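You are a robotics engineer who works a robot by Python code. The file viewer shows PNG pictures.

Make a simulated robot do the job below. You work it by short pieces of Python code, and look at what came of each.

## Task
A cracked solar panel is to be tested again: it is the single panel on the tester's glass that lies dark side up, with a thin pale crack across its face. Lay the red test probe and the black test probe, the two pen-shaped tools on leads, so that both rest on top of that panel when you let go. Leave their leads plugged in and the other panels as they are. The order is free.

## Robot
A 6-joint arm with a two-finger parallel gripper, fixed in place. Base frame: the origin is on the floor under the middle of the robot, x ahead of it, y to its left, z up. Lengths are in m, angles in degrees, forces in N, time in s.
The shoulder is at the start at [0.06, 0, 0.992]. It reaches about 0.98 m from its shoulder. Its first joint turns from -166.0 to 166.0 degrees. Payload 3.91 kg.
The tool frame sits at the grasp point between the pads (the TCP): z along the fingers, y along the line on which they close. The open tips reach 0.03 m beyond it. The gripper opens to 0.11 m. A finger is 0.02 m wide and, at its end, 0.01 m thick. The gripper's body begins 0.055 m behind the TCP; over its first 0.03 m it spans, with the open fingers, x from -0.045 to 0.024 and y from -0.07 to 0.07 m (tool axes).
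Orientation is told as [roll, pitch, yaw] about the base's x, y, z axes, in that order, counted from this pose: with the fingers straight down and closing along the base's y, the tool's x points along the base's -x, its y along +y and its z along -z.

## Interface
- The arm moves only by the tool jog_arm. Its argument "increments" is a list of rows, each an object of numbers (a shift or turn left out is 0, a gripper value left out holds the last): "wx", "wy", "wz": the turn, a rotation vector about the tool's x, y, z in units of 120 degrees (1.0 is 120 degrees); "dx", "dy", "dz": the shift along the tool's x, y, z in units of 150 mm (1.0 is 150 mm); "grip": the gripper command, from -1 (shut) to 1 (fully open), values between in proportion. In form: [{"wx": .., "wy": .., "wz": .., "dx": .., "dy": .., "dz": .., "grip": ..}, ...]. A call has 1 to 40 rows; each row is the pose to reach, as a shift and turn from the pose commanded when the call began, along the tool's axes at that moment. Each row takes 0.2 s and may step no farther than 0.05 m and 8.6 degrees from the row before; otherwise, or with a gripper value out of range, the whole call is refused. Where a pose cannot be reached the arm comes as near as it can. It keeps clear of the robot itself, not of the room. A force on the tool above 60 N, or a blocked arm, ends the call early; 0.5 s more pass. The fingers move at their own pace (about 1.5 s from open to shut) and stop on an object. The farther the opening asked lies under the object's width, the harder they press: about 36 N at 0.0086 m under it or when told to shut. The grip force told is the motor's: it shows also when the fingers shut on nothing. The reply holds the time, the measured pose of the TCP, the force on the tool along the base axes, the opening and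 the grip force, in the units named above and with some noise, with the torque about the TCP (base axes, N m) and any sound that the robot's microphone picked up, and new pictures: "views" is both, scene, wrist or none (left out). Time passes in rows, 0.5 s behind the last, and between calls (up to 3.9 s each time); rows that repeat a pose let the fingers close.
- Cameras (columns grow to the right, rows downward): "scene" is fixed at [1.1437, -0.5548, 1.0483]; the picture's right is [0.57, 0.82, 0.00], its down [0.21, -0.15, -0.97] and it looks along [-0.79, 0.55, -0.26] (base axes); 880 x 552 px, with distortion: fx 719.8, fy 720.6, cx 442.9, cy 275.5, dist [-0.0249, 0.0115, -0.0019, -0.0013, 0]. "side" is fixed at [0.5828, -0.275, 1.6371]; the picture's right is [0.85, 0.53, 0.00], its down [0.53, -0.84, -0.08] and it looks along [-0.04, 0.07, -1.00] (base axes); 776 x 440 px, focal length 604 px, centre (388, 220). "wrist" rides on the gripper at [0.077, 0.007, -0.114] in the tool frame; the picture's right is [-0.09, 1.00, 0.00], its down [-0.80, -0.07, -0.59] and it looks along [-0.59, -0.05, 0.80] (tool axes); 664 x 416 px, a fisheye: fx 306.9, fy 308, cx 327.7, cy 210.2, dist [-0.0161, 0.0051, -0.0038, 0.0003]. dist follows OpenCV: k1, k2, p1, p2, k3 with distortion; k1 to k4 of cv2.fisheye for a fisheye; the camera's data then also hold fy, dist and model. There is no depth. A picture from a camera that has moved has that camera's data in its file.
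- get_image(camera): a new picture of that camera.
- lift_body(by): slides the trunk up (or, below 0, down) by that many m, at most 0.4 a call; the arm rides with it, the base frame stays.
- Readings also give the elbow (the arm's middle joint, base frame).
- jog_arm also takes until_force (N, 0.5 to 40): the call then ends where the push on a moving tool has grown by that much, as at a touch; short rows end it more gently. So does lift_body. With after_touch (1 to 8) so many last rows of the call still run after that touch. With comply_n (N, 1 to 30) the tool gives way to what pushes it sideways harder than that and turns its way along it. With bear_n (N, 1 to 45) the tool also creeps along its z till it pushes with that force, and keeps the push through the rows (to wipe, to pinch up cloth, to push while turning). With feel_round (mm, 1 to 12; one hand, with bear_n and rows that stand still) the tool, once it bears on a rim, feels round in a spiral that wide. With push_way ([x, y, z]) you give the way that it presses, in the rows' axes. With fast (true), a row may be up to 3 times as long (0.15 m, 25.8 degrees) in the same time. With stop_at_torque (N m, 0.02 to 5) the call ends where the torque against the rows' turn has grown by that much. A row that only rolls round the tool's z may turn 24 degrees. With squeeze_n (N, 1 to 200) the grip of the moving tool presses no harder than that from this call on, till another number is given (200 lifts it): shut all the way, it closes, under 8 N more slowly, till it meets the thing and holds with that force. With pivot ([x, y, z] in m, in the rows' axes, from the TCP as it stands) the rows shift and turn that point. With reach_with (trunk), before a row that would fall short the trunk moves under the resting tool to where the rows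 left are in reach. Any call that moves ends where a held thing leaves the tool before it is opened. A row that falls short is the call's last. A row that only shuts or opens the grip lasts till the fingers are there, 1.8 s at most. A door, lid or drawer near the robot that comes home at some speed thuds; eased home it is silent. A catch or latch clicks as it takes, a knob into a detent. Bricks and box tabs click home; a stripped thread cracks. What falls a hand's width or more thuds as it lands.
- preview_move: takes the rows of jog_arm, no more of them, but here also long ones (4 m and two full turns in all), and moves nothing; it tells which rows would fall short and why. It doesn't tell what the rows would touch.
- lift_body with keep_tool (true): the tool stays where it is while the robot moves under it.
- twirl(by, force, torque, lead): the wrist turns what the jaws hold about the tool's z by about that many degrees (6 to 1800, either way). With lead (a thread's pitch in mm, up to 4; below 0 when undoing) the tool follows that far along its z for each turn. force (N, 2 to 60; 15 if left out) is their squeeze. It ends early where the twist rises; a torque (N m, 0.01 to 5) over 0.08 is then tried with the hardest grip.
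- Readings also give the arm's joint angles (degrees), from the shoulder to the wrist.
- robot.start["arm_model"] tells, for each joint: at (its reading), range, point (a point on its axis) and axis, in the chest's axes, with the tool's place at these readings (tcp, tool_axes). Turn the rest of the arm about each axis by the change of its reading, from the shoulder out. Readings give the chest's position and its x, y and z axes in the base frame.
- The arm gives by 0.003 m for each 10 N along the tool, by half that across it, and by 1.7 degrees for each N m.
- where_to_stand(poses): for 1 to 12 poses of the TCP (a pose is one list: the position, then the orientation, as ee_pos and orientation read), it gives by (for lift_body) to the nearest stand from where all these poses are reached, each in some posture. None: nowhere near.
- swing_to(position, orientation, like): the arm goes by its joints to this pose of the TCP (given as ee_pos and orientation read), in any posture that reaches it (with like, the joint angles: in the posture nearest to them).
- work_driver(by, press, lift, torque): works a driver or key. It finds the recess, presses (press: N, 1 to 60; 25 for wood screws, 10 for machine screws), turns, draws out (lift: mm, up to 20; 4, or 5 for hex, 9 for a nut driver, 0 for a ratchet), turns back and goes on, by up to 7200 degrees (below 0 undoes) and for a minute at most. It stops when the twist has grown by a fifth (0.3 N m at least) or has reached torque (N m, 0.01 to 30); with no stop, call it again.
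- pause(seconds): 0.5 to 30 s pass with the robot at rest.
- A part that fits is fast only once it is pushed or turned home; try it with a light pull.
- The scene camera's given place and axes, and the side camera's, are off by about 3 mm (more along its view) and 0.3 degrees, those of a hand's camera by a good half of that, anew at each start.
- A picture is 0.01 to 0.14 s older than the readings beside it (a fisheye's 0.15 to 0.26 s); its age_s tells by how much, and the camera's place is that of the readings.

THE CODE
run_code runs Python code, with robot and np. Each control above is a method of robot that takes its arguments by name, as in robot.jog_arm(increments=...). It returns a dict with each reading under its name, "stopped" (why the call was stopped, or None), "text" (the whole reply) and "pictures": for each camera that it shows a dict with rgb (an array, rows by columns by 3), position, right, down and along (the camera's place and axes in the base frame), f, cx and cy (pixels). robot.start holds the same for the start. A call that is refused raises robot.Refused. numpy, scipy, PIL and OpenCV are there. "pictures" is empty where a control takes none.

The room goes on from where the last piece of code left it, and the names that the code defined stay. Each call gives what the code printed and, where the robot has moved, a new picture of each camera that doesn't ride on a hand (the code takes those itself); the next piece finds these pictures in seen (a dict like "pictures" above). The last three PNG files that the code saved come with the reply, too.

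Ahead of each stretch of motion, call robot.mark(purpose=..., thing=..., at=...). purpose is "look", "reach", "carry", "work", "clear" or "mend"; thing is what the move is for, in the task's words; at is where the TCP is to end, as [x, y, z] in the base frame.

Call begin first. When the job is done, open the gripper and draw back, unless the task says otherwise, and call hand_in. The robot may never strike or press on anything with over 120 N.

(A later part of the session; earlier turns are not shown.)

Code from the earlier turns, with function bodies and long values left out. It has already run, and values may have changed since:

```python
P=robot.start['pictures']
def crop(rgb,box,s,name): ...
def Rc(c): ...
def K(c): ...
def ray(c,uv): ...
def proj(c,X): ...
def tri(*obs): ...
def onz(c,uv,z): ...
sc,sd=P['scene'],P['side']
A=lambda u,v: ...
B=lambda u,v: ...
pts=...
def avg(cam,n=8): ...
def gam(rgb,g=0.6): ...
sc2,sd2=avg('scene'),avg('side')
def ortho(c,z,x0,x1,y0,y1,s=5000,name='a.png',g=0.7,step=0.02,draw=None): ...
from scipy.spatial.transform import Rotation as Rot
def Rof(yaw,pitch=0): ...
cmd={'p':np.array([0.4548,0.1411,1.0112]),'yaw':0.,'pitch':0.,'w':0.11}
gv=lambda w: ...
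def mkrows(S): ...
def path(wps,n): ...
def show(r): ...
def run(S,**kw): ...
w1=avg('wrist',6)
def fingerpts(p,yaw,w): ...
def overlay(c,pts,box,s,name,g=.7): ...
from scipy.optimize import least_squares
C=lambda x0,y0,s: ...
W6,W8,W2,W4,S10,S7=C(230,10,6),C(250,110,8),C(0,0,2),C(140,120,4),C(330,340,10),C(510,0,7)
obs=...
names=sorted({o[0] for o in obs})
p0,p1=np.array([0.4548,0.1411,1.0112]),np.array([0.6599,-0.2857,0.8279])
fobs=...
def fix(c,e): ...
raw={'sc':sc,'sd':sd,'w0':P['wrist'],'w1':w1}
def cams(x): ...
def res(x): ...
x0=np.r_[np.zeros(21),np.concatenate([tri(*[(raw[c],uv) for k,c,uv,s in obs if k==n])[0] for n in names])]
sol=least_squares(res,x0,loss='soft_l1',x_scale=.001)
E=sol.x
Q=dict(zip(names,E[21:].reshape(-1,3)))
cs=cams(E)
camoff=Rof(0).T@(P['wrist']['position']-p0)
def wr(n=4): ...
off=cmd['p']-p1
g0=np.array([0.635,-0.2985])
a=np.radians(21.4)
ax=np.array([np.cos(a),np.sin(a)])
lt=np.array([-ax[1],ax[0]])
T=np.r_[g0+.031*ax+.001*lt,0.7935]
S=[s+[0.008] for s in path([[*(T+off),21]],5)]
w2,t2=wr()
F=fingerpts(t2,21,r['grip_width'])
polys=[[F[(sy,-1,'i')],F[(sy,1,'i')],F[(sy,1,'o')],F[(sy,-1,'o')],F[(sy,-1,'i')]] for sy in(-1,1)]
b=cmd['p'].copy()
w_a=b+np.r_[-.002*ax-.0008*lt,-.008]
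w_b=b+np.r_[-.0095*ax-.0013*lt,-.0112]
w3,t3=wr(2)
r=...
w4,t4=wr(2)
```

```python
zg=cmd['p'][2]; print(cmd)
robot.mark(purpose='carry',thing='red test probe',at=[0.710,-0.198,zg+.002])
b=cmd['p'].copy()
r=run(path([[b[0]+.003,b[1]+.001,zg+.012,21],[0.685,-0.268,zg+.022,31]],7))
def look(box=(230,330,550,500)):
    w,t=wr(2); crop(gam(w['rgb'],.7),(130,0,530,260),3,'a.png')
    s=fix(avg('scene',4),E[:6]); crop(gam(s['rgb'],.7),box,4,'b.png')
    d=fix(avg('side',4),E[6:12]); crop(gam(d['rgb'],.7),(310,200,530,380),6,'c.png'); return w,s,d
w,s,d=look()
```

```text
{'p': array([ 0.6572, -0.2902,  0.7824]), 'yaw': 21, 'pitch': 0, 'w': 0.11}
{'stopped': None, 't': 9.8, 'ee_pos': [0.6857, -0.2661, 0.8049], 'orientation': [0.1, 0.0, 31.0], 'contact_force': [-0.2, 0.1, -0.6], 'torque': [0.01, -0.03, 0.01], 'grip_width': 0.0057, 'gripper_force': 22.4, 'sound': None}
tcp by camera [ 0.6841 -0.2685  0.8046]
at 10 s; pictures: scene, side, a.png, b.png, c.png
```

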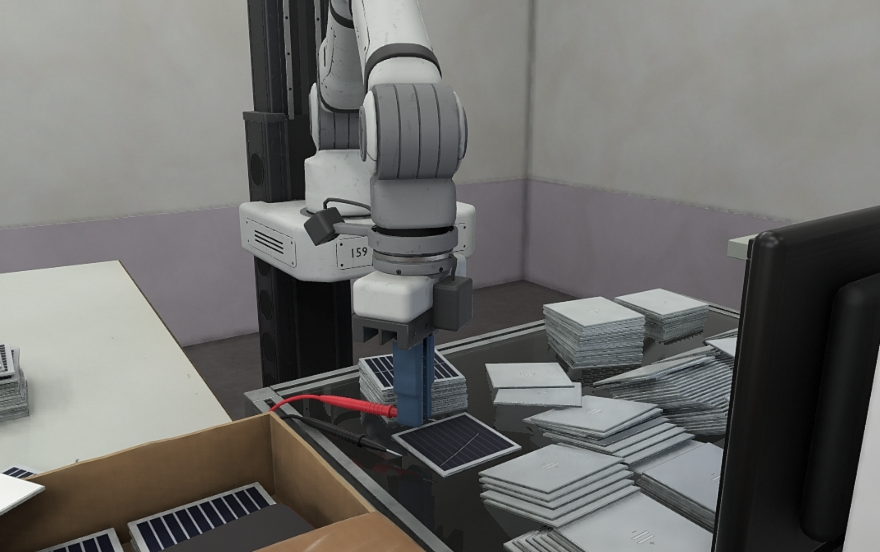

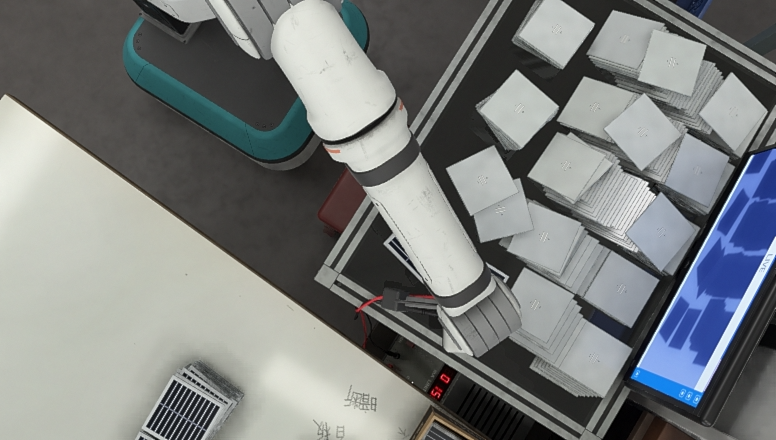

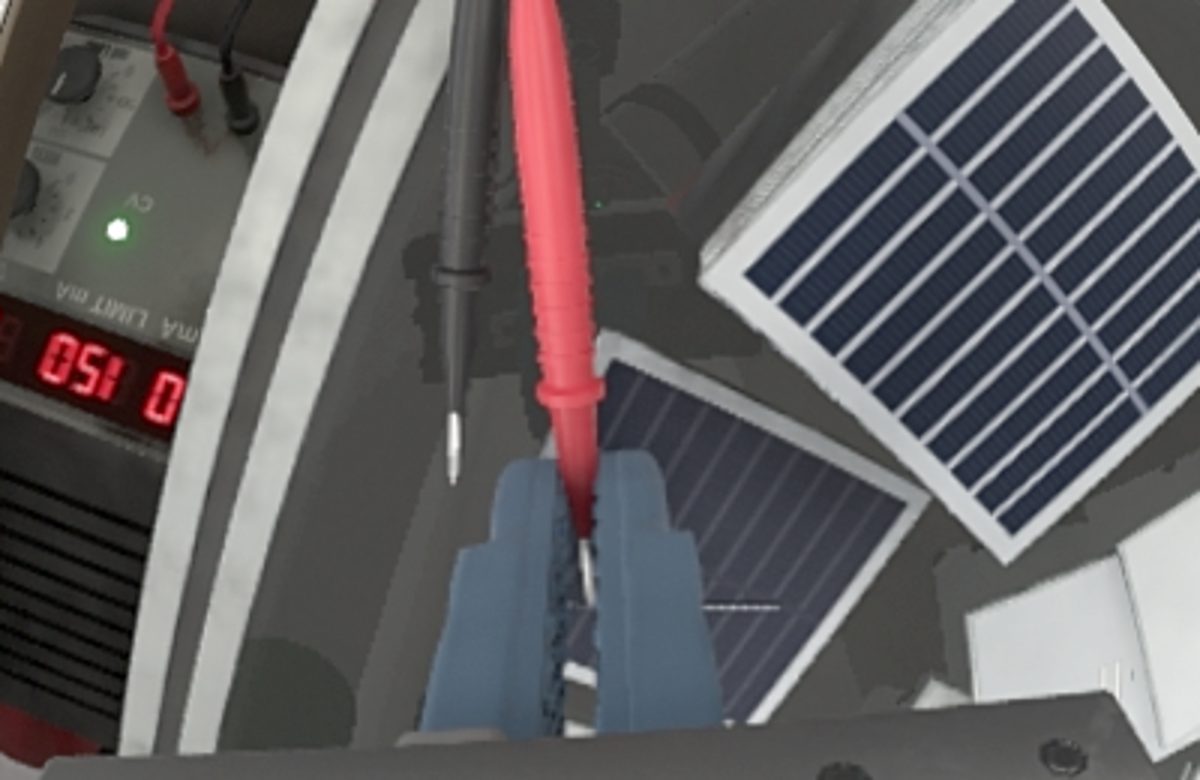

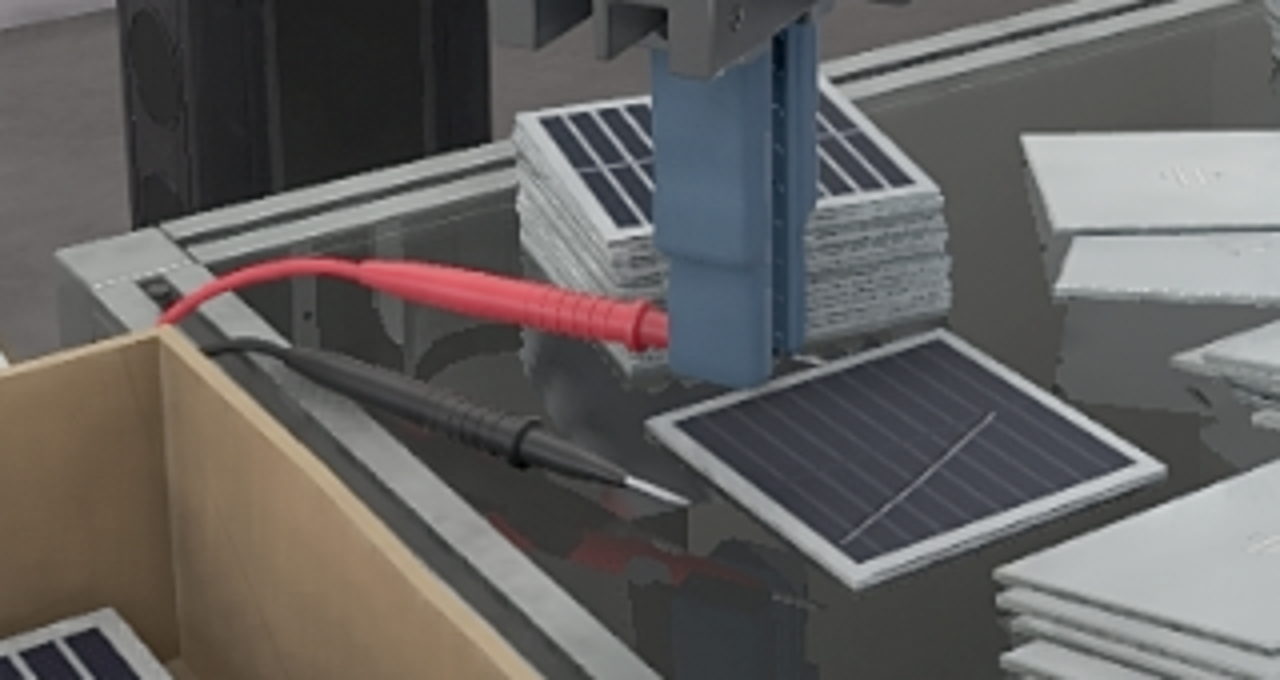

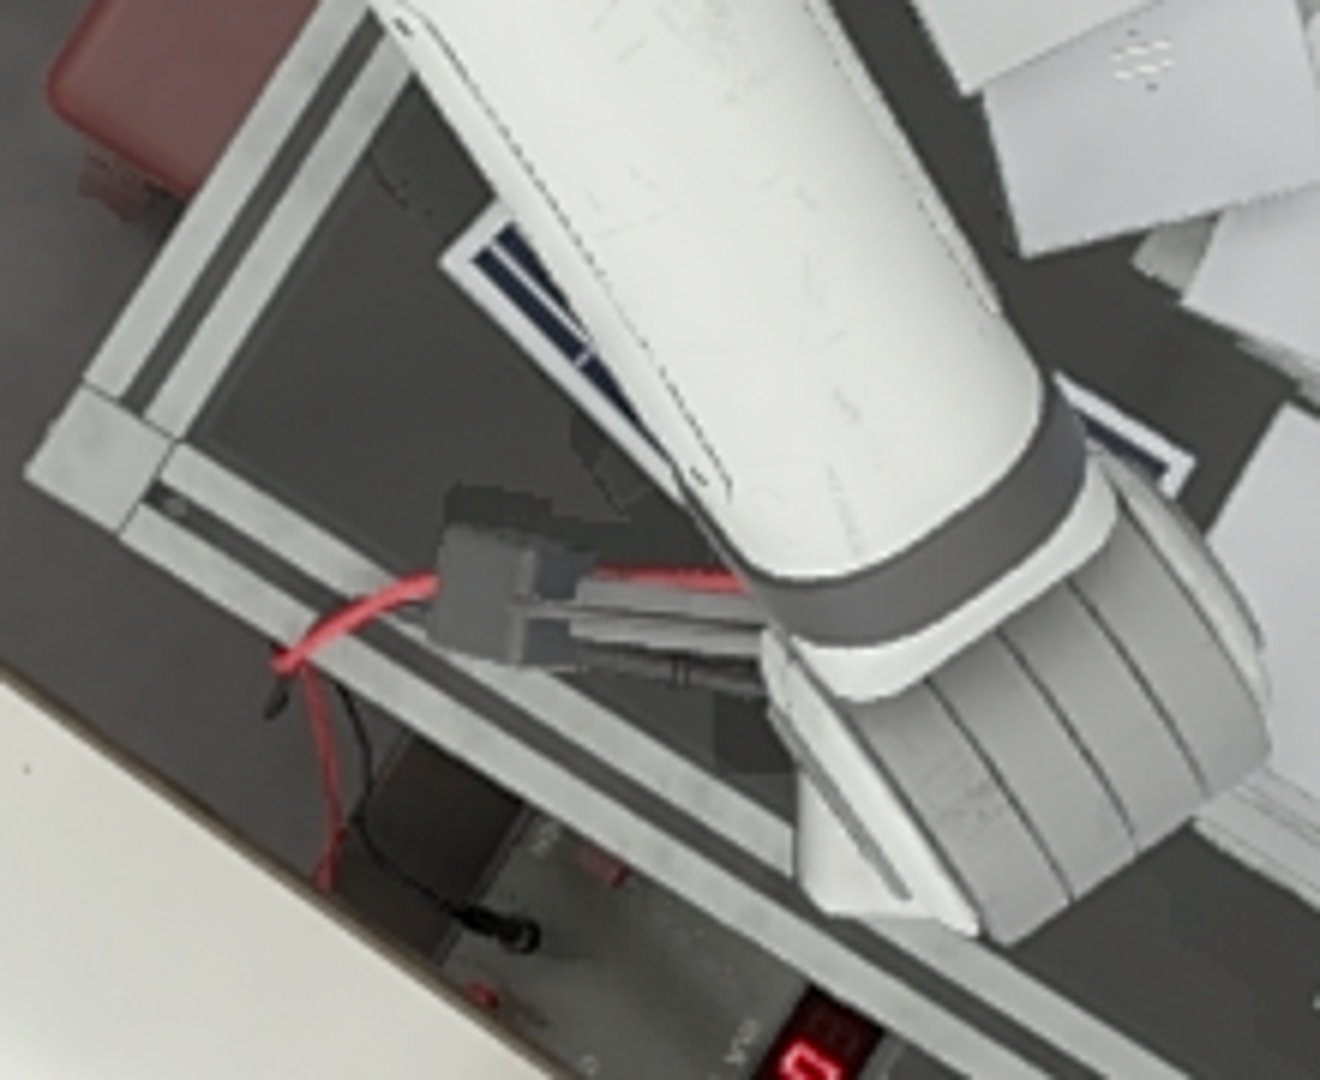

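```python
print('black tip',onz(s,A(690,503),.755),'guard',onz(s,A(522,442),.7555),'tail',onz(s,A(280,352),.755))
r=run(path([[0.701,-0.233,zg+.022,42],[0.712,-0.201,zg+.016,51],[0.713,-0.199,zg+.008,52]],9))
w,s,d=look()
```

```text
black tip [ 0.7006 -0.2901  0.755 ] guard [ 0.6595 -0.3062  0.7555] tail [ 0.5908 -0.3305  0.755 ]
{'stopped': None, 't': 12.1, 'ee_pos': [0.7146, -0.1984, 0.7899], 'orientation': [0.0, 0.3, 51.7], 'contact_force': [0.4, -0.1, 0.8], 'torque': [-0.03, 0.03, 0.03], 'grip_width': 0.0057, 'gripper_force': 22.6, 'sound': None}
tcp by camera [ 0.7138 -0.1986  0.7912]
at 12 s; pictures: scene, side, a.png, b.png, c.png
```

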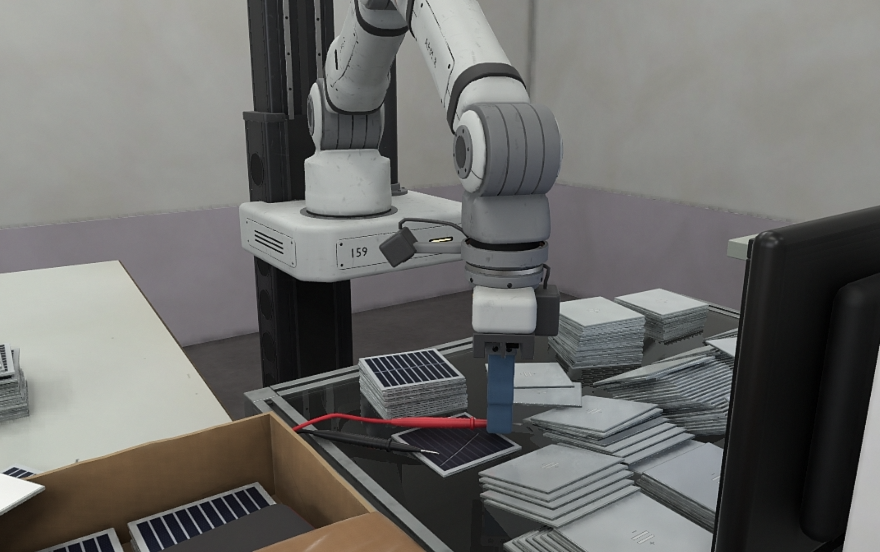

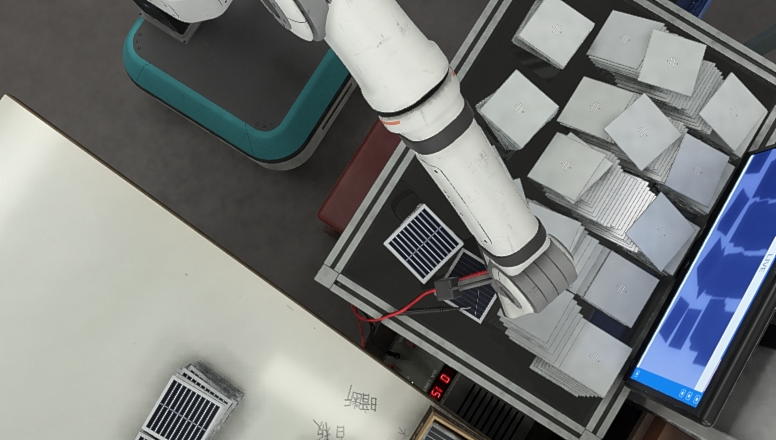

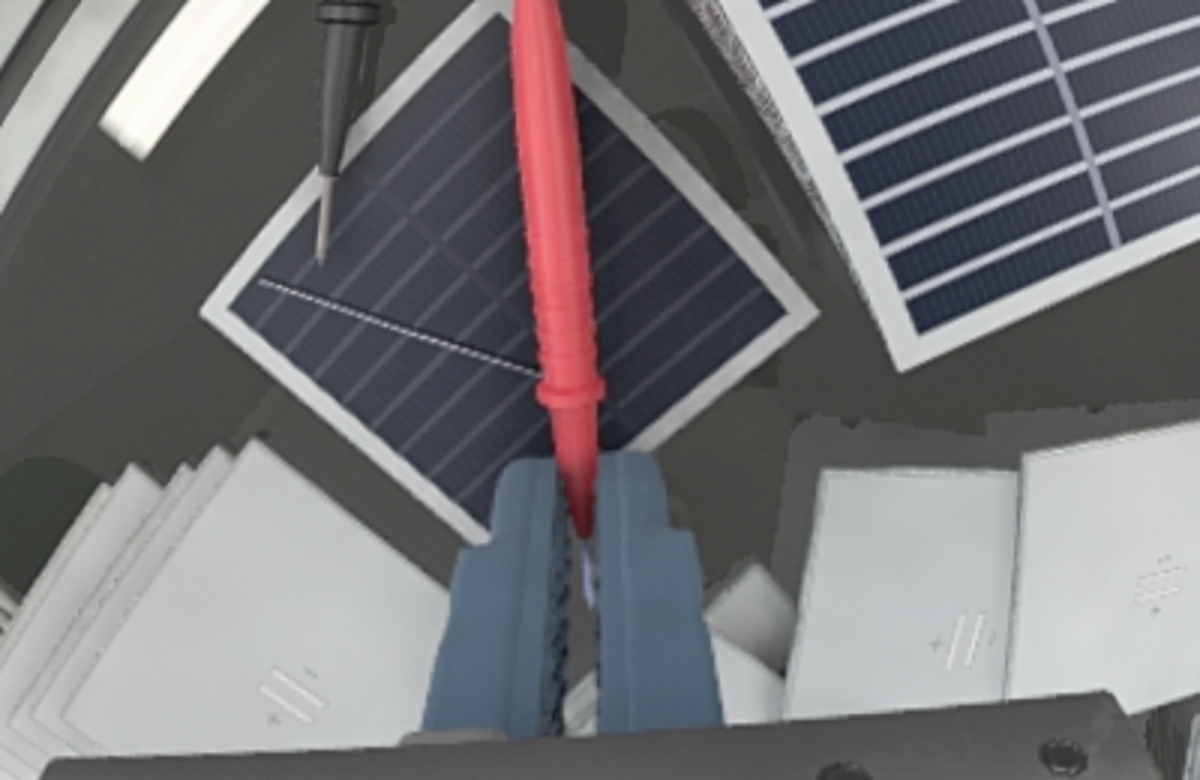

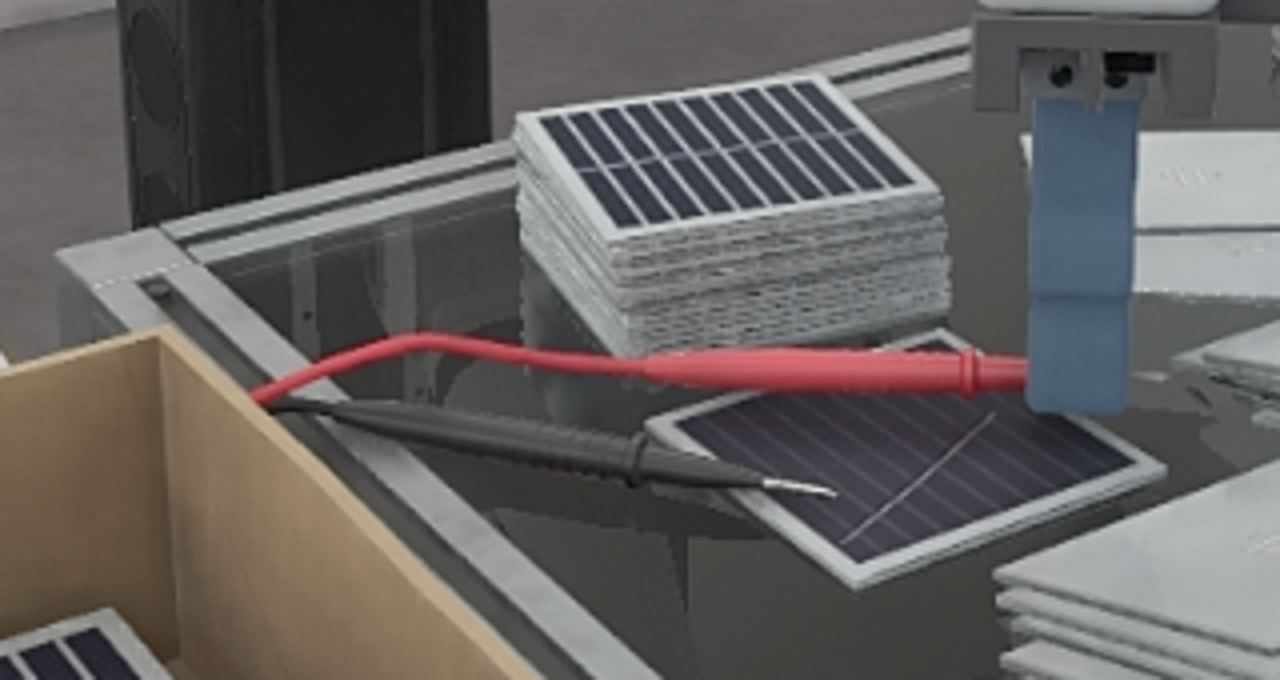

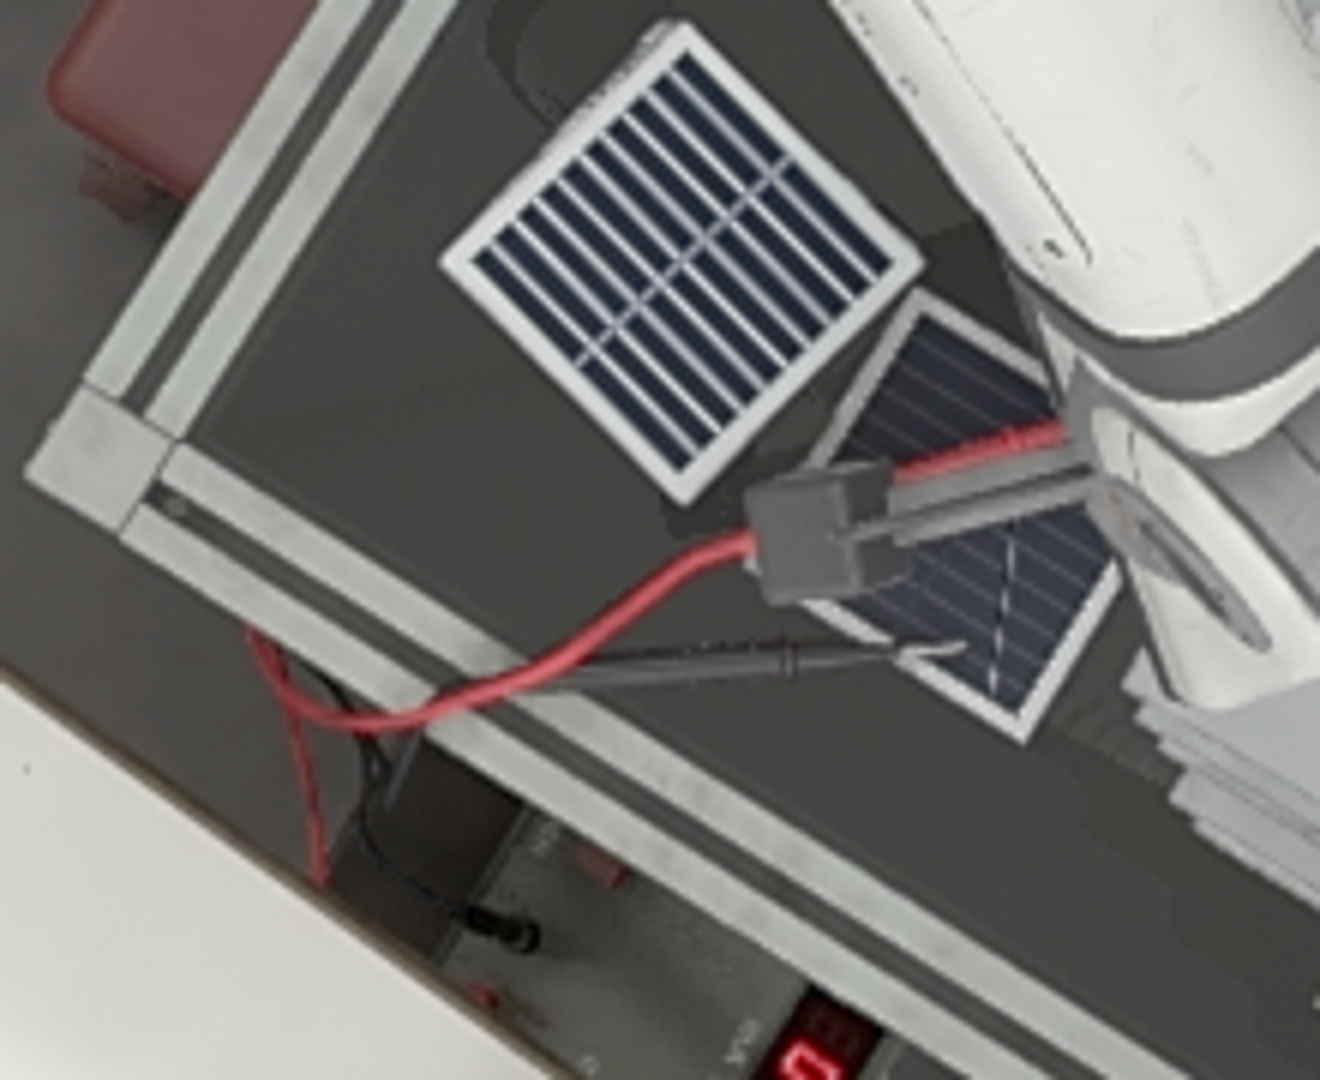

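```python
robot.mark(purpose='carry',thing='red test probe',at=[0.712,-0.199,zg+.002])
r=run(path([[0.712,-0.199,zg+.0012,52]],4),until_force=2.5)
robot.mark(purpose='clear',thing='red test probe',at=cmd['p'].tolist())
r=run([[*cmd['p'],cmd['yaw'],cmd['pitch'],0.016]])
w,s,d=look()
```

```text
{'stopped': None, 't': 13.1, 'ee_pos': [0.7134, -0.1981, 0.7847], 'orientation': [0.1, 0.3, 52.2], 'contact_force': [-0.9, 0.4, 2.5], 'torque': [-0.01, 0.1, -0.02], 'grip_width': 0.0057, 'gripper_force': 22.0, 'sound': None}
{'stopped': None, 't': 13.9, 'ee_pos': [0.7129, -0.1985, 0.7861], 'orientation': [0.3, -0.1, 52.0], 'contact_force': [0.0, 0.1, 1.0], 'torque': [-0.02, -0.02, -0.02], 'grip_width': 0.0155, 'gripper_force': 0.0, 'sound': None}
tcp by camera [ 0.7128 -0.1993  0.7843]
at 15 s; pictures: scene, side, a.png, b.png, c.png
```

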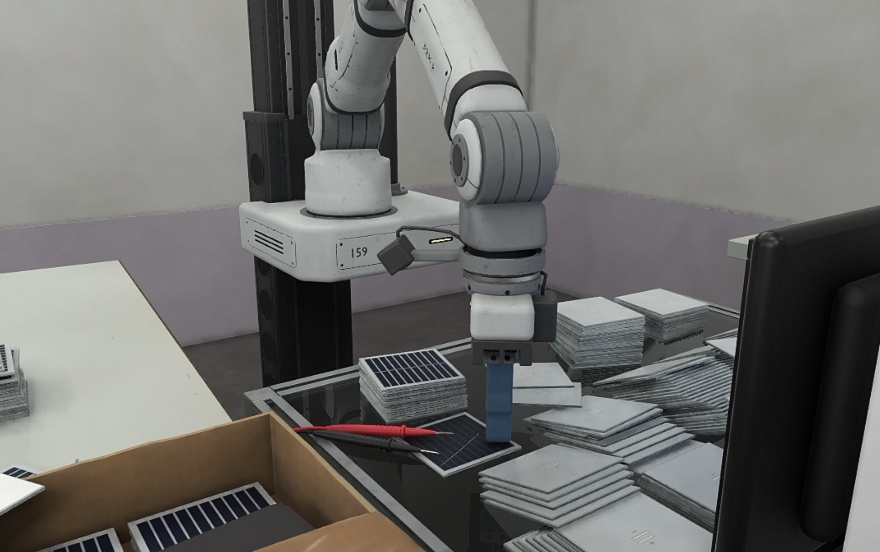

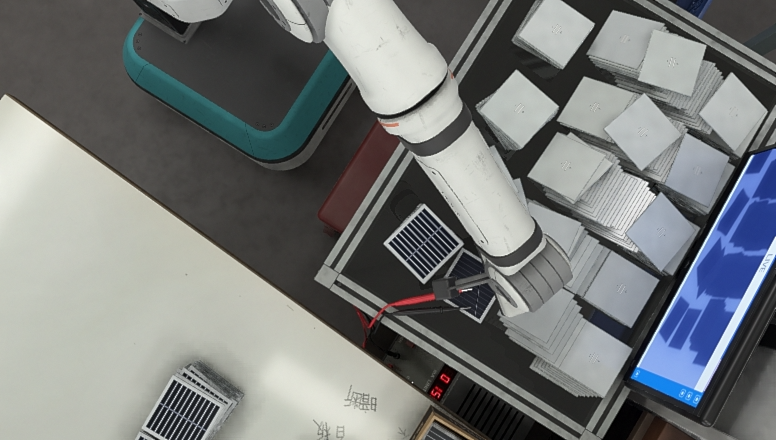

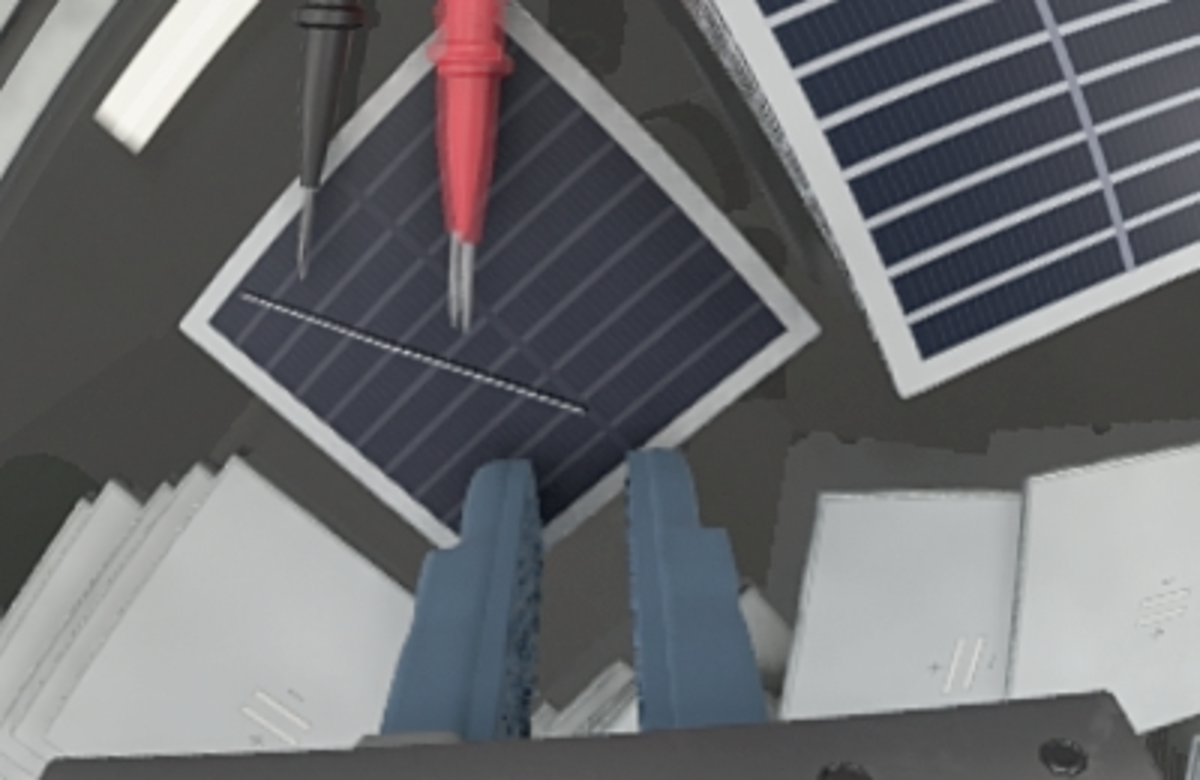

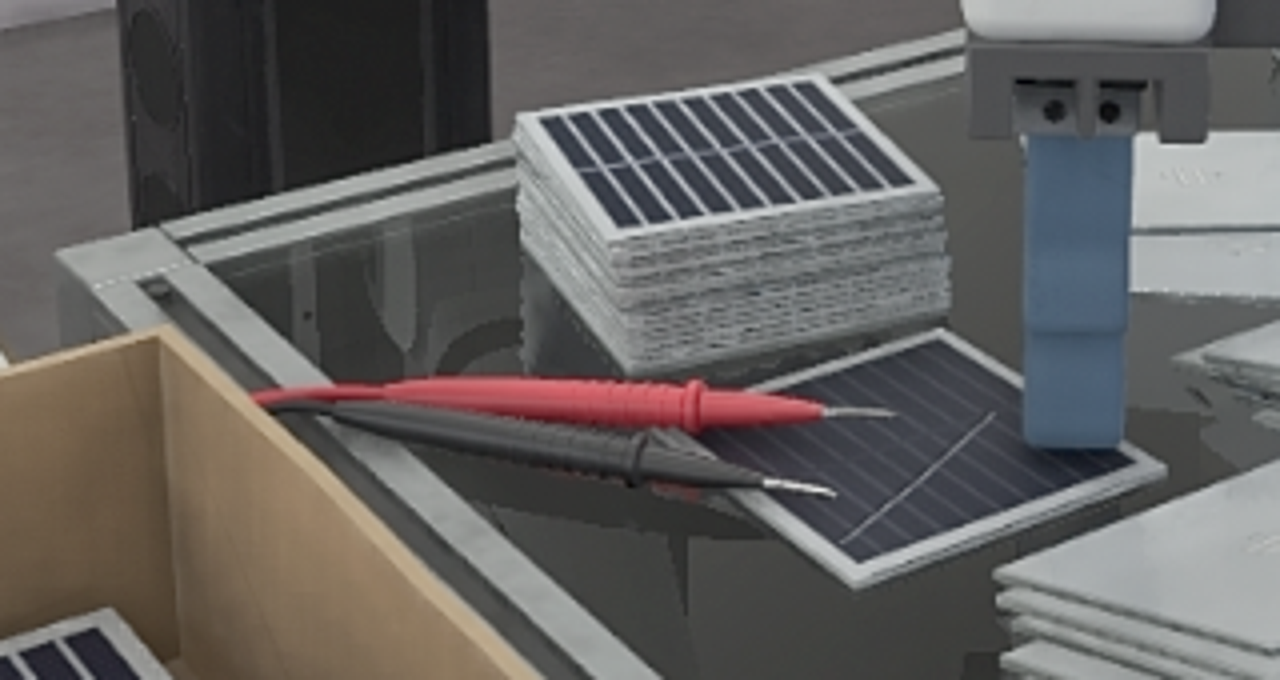

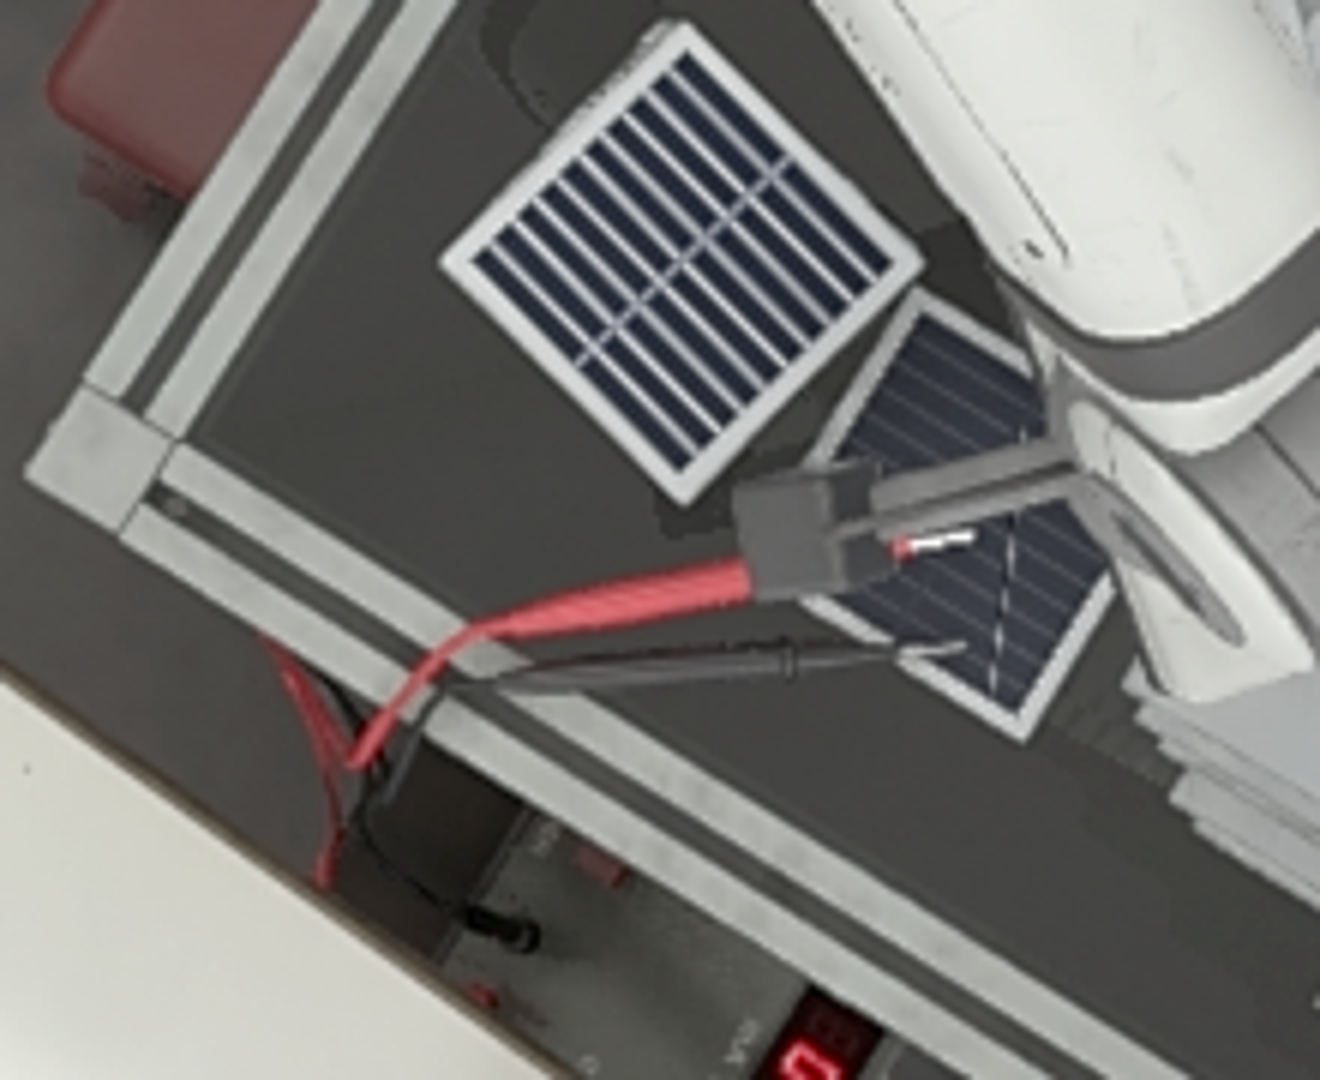

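```python
d=fix(avg('side',8),E[6:12]); s=fix(avg('scene',8),E[:6]); w,t=wr(4)
ortho(d,.754,0.55,0.77,-0.41,-0.18,s=5000,name='a.png',g=.6,step=.01)
crop(gam(s['rgb'],.7),(280,400,480,480),7,'b.png')
crop(gam(w['rgb'],.7),(0,0,664,416),2,'c.png')
D6=C(310,260,6); D2=C(310,200,6)
print('black plug',tri((cs['w1'],W2(447,165)),(cs['sd'],D6(525,575))))
print('red plug',tri((cs['w1'],W2(412,160)),(cs['sd'],D6(487,640))))
def match(c1,L1,c2,L2):
    L2=np.array(L2); tt=np.linspace(0,len(L2)-1,200); L2=np.c_[np.interp(tt,range(len(L2)),L2[:,0]),np.interp(tt,range(len(L2)),L2[:,1])]
    for u in L1:
        best=min((tri((c1,u),(c2,tuple(v))) for v in L2),key=lambda z:z[1][0]); print(best)
print('held lead')
match(s,[A(*p) for p in [(640,366),(570,362),(500,352),(420,341),(360,354),(310,375),(258,398)]],d,[D2(*p) for p in [(830,520),(750,543),(700,555),(650,590),(600,630),(560,662),(500,686),(430,712),(360,724),(310,715),(275,680),(250,630)]])
print('now')
match(s,[A(*p) for p in [(390,390),(350,392),(310,391),(280,394),(255,399)]],d,[D2(*p) for p in [(600,603),(520,622),(480,630),(440,657),(400,705),(355,762)]])
print('start hanging')
match(cs['w1'],[W2(*p) for p in [(390,128),(388,100),(405,73),(450,55),(492,46)]],cs['sd'],[D6(*p) for p in [(400,620),(322,525),(328,470),(310,390),(270,310),(230,260),(200,235)]])
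```

```text
tcp by camera [ 0.7129 -0.1993  0.7844]
black plug (array([ 0.6707, -0.3921,  0.6383]), [0.0001, 0.0001])
red plug (array([ 0.6713, -0.4125,  0.6368]), [0.0001, 0.0001])
held lead
(array([ 0.6534, -0.2735,  0.7612]), [0.0002, 0.0002])
(array([ 0.6447, -0.286 ,  0.7621]), [0.0001, 0.0001])
(array([ 0.639 , -0.2998,  0.7661]), [0.0002, 0.0002])
(array([ 0.6329, -0.316 ,  0.7707]), [0.0001, 0.0001])
(array([ 0.626 , -0.3269,  0.7679]), [0.0001, 0.0001])
(array([ 0.6196, -0.336 ,  0.7629]), [0.0002, 0.0002])
(array([ 0.6131, -0.3452,  0.7574]), [0.0, 0.0])
now
(array([ 0.6189, -0.317 ,  0.7535]), [0.0, 0.0])
(array([ 0.6124, -0.3236,  0.7522]), [0.0, 0.0])
(array([ 0.6088, -0.3314,  0.7532]), [0.0001, 0.0001])
(array([ 0.6073, -0.3378,  0.7537]), [0.0, 0.0])
(array([ 0.6065, -0.3432,  0.7538]), [0.0001, 0.0001])
start hanging
(array([ 0.6472, -0.4155,  0.668 ]), [0.0011, 0.0011])
(array([ 0.6303, -0.4081,  0.6915]), [0.0001, 0.0001])
(array([ 0.6189, -0.4055,  0.6824]), [0.0001, 0.0001])
(array([ 0.6178, -0.4156,  0.5882]), [0.0, 0.0])
(array([ 0.625 , -0.4437,  0.376 ]), [0.0, 0.0])
at 15 s; pictures: a.png, b.png, c.png
```

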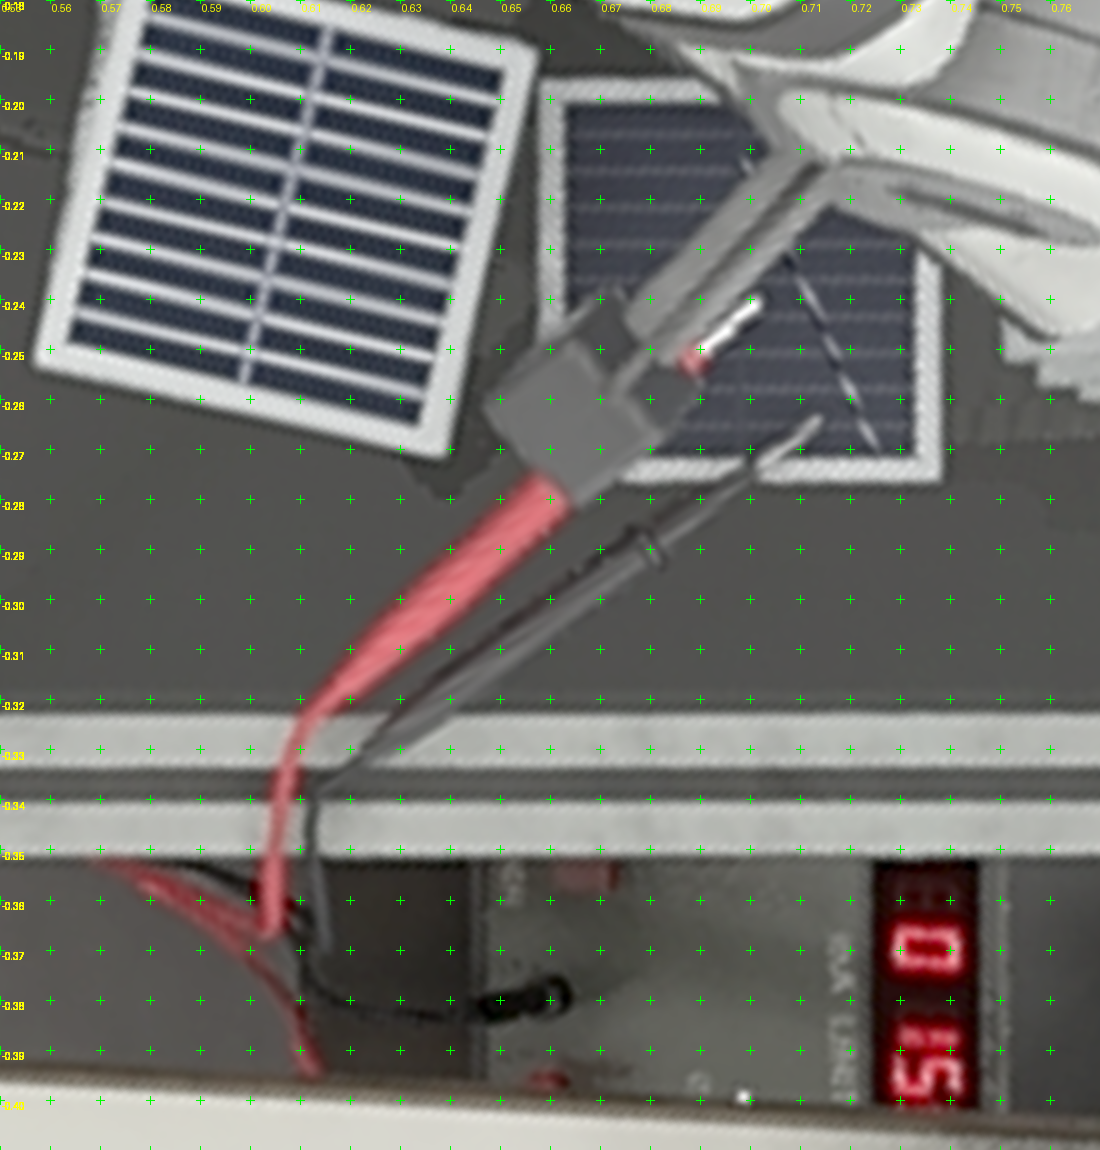

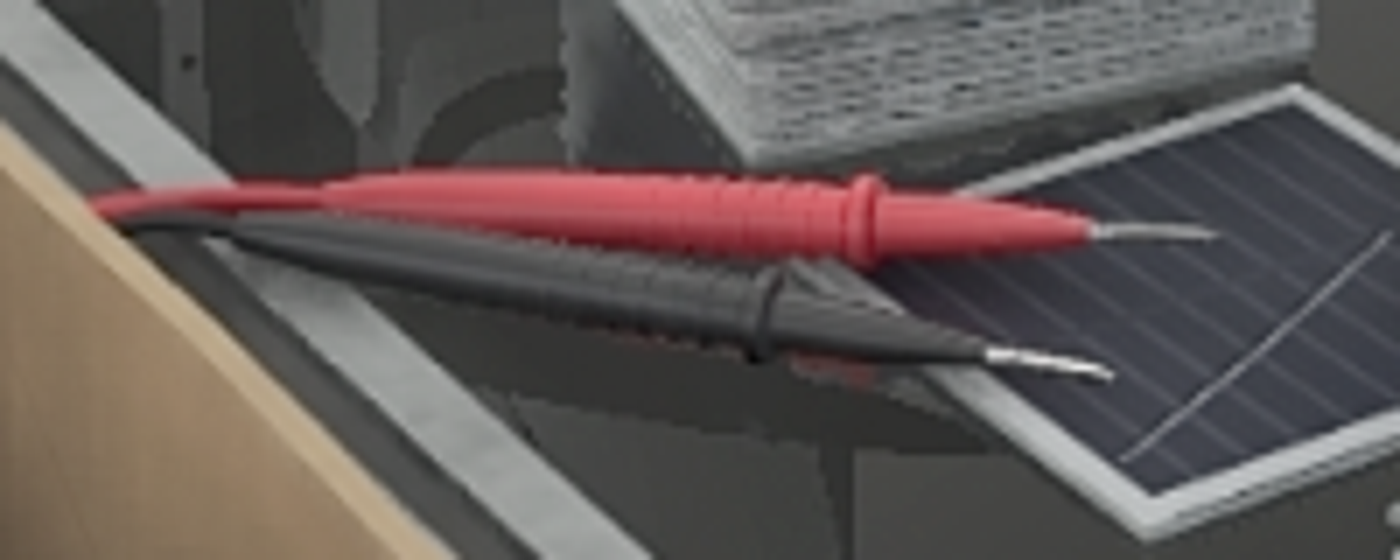

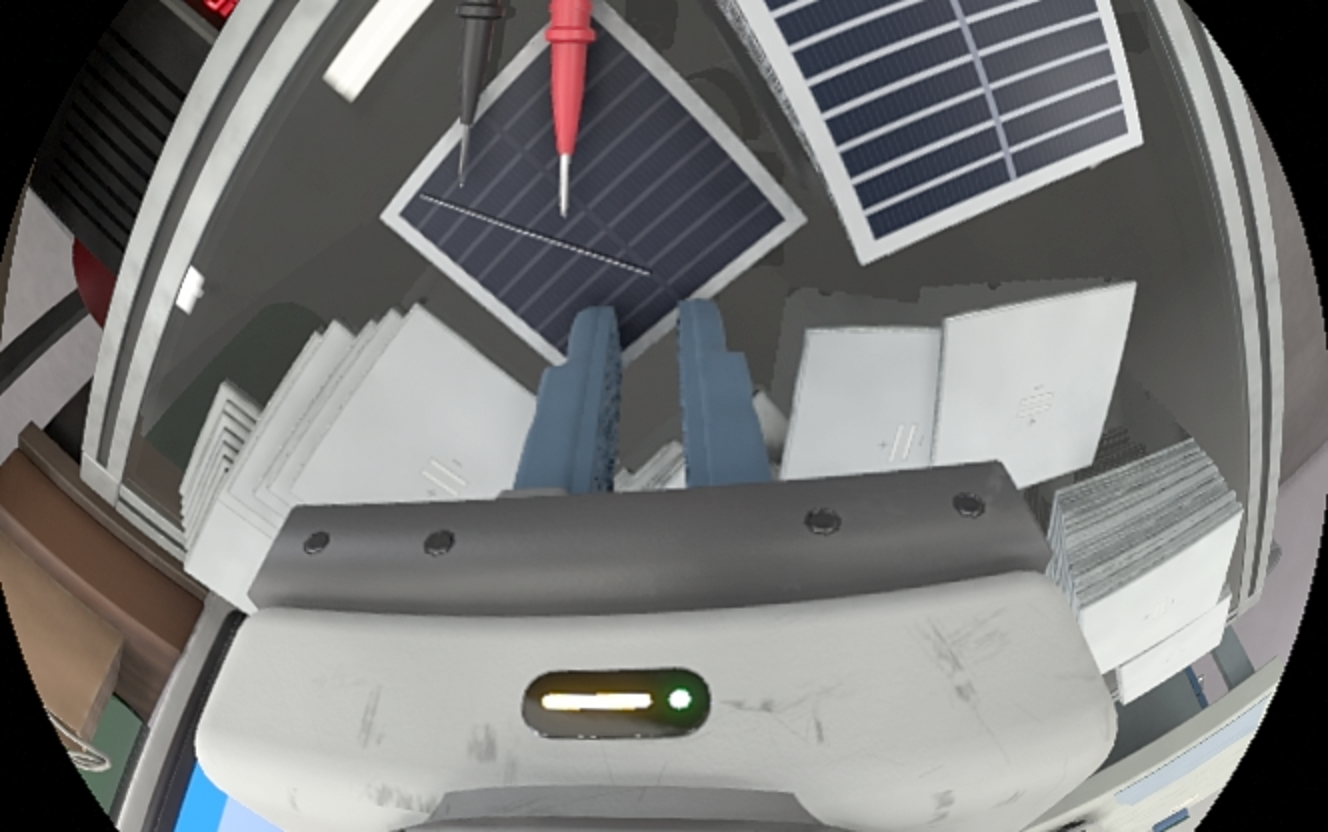

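```python
S7b=C(280,400,7)
bt=tri((w,W2(461,188)),(s,S7b(1114,377))); bn=tri((w,W2(466,124)),(s,S7b(986,353))); bg=tri((w,W2(480,8)),(s,S7b(765,315)))
rt=tri((w,W2(563,218)),(s,S7b(1218,235))); rg=tri((w,W2(571,35)),(s,S7b(865,220)))
print(bt,bn,bg,rt,rg,sep='\n')
ab=np.radians(37.3); axb=np.array([np.cos(ab),np.sin(ab)]); ltb=np.array([-axb[1],axb[0]])
T=np.r_[bg[0][:2]-.013*axb-.001*ltb,0.797]; print(T)
robot.mark(purpose='reach',thing='black test probe',at=T.tolist())
b=cmd['p'].copy()
S=path([[b[0]-.002,b[1]-.004,0.800,51],[0.69,-0.25,0.812,44],[T[0]+.001,T[1]+.003,0.806,38],[*T,37.3]],10)
S=[q+[0.016 if i<2 else 0.0125] for i,q in enumerate(S)]
r=run(S)
def foot(w,t,yaw,width,box,name='b.png',z=.7555):
    F=fingerpts(t,yaw,width)
    polys=[[F[(sy,-1,'i')],F[(sy,1,'i')],F[(sy,1,'o')],F[(sy,-1,'o')],F[(sy,-1,'i')]] for sy in(-1,1)]
    ortho(w,z,*box,s=10000,name=name,step=.01,g=.55,draw=polys)
w,t=wr(5)
crop(gam(w['rgb'],.6),(250,60,400,210),7,'a.png')
foot(w,t,37.3,r['grip_width'],(0.62,0.73,-0.335,-0.245))
```

```text
(array([ 0.7165, -0.2637,  0.7558]), [0.0011, 0.0011])
(array([ 0.7034, -0.2732,  0.7559]), [0.0008, 0.0008])
(array([ 0.6804, -0.29  ,  0.7556]), [0.0004, 0.0004])
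(array([ 0.703 , -0.2399,  0.761 ]), [0.0007, 0.0007])
(array([ 0.6707, -0.2696,  0.7579]), [0.0008, 0.0008])
[ 0.6707 -0.2986  0.797 ]
{'stopped': None, 't': 16.8, 'ee_pos': [0.6709, -0.2984, 0.798], 'orientation': [0.0, -0.2, 37.5], 'contact_force': [0.2, -0.3, -0.1], 'torque': [0.0, 0.02, -0.01], 'grip_width': 0.0127, 'gripper_force': 0.1, 'sound': None}
tcp by camera [ 0.6692 -0.2989  0.7972]
at 17 s; pictures: scene, side, a.png, b.png
```

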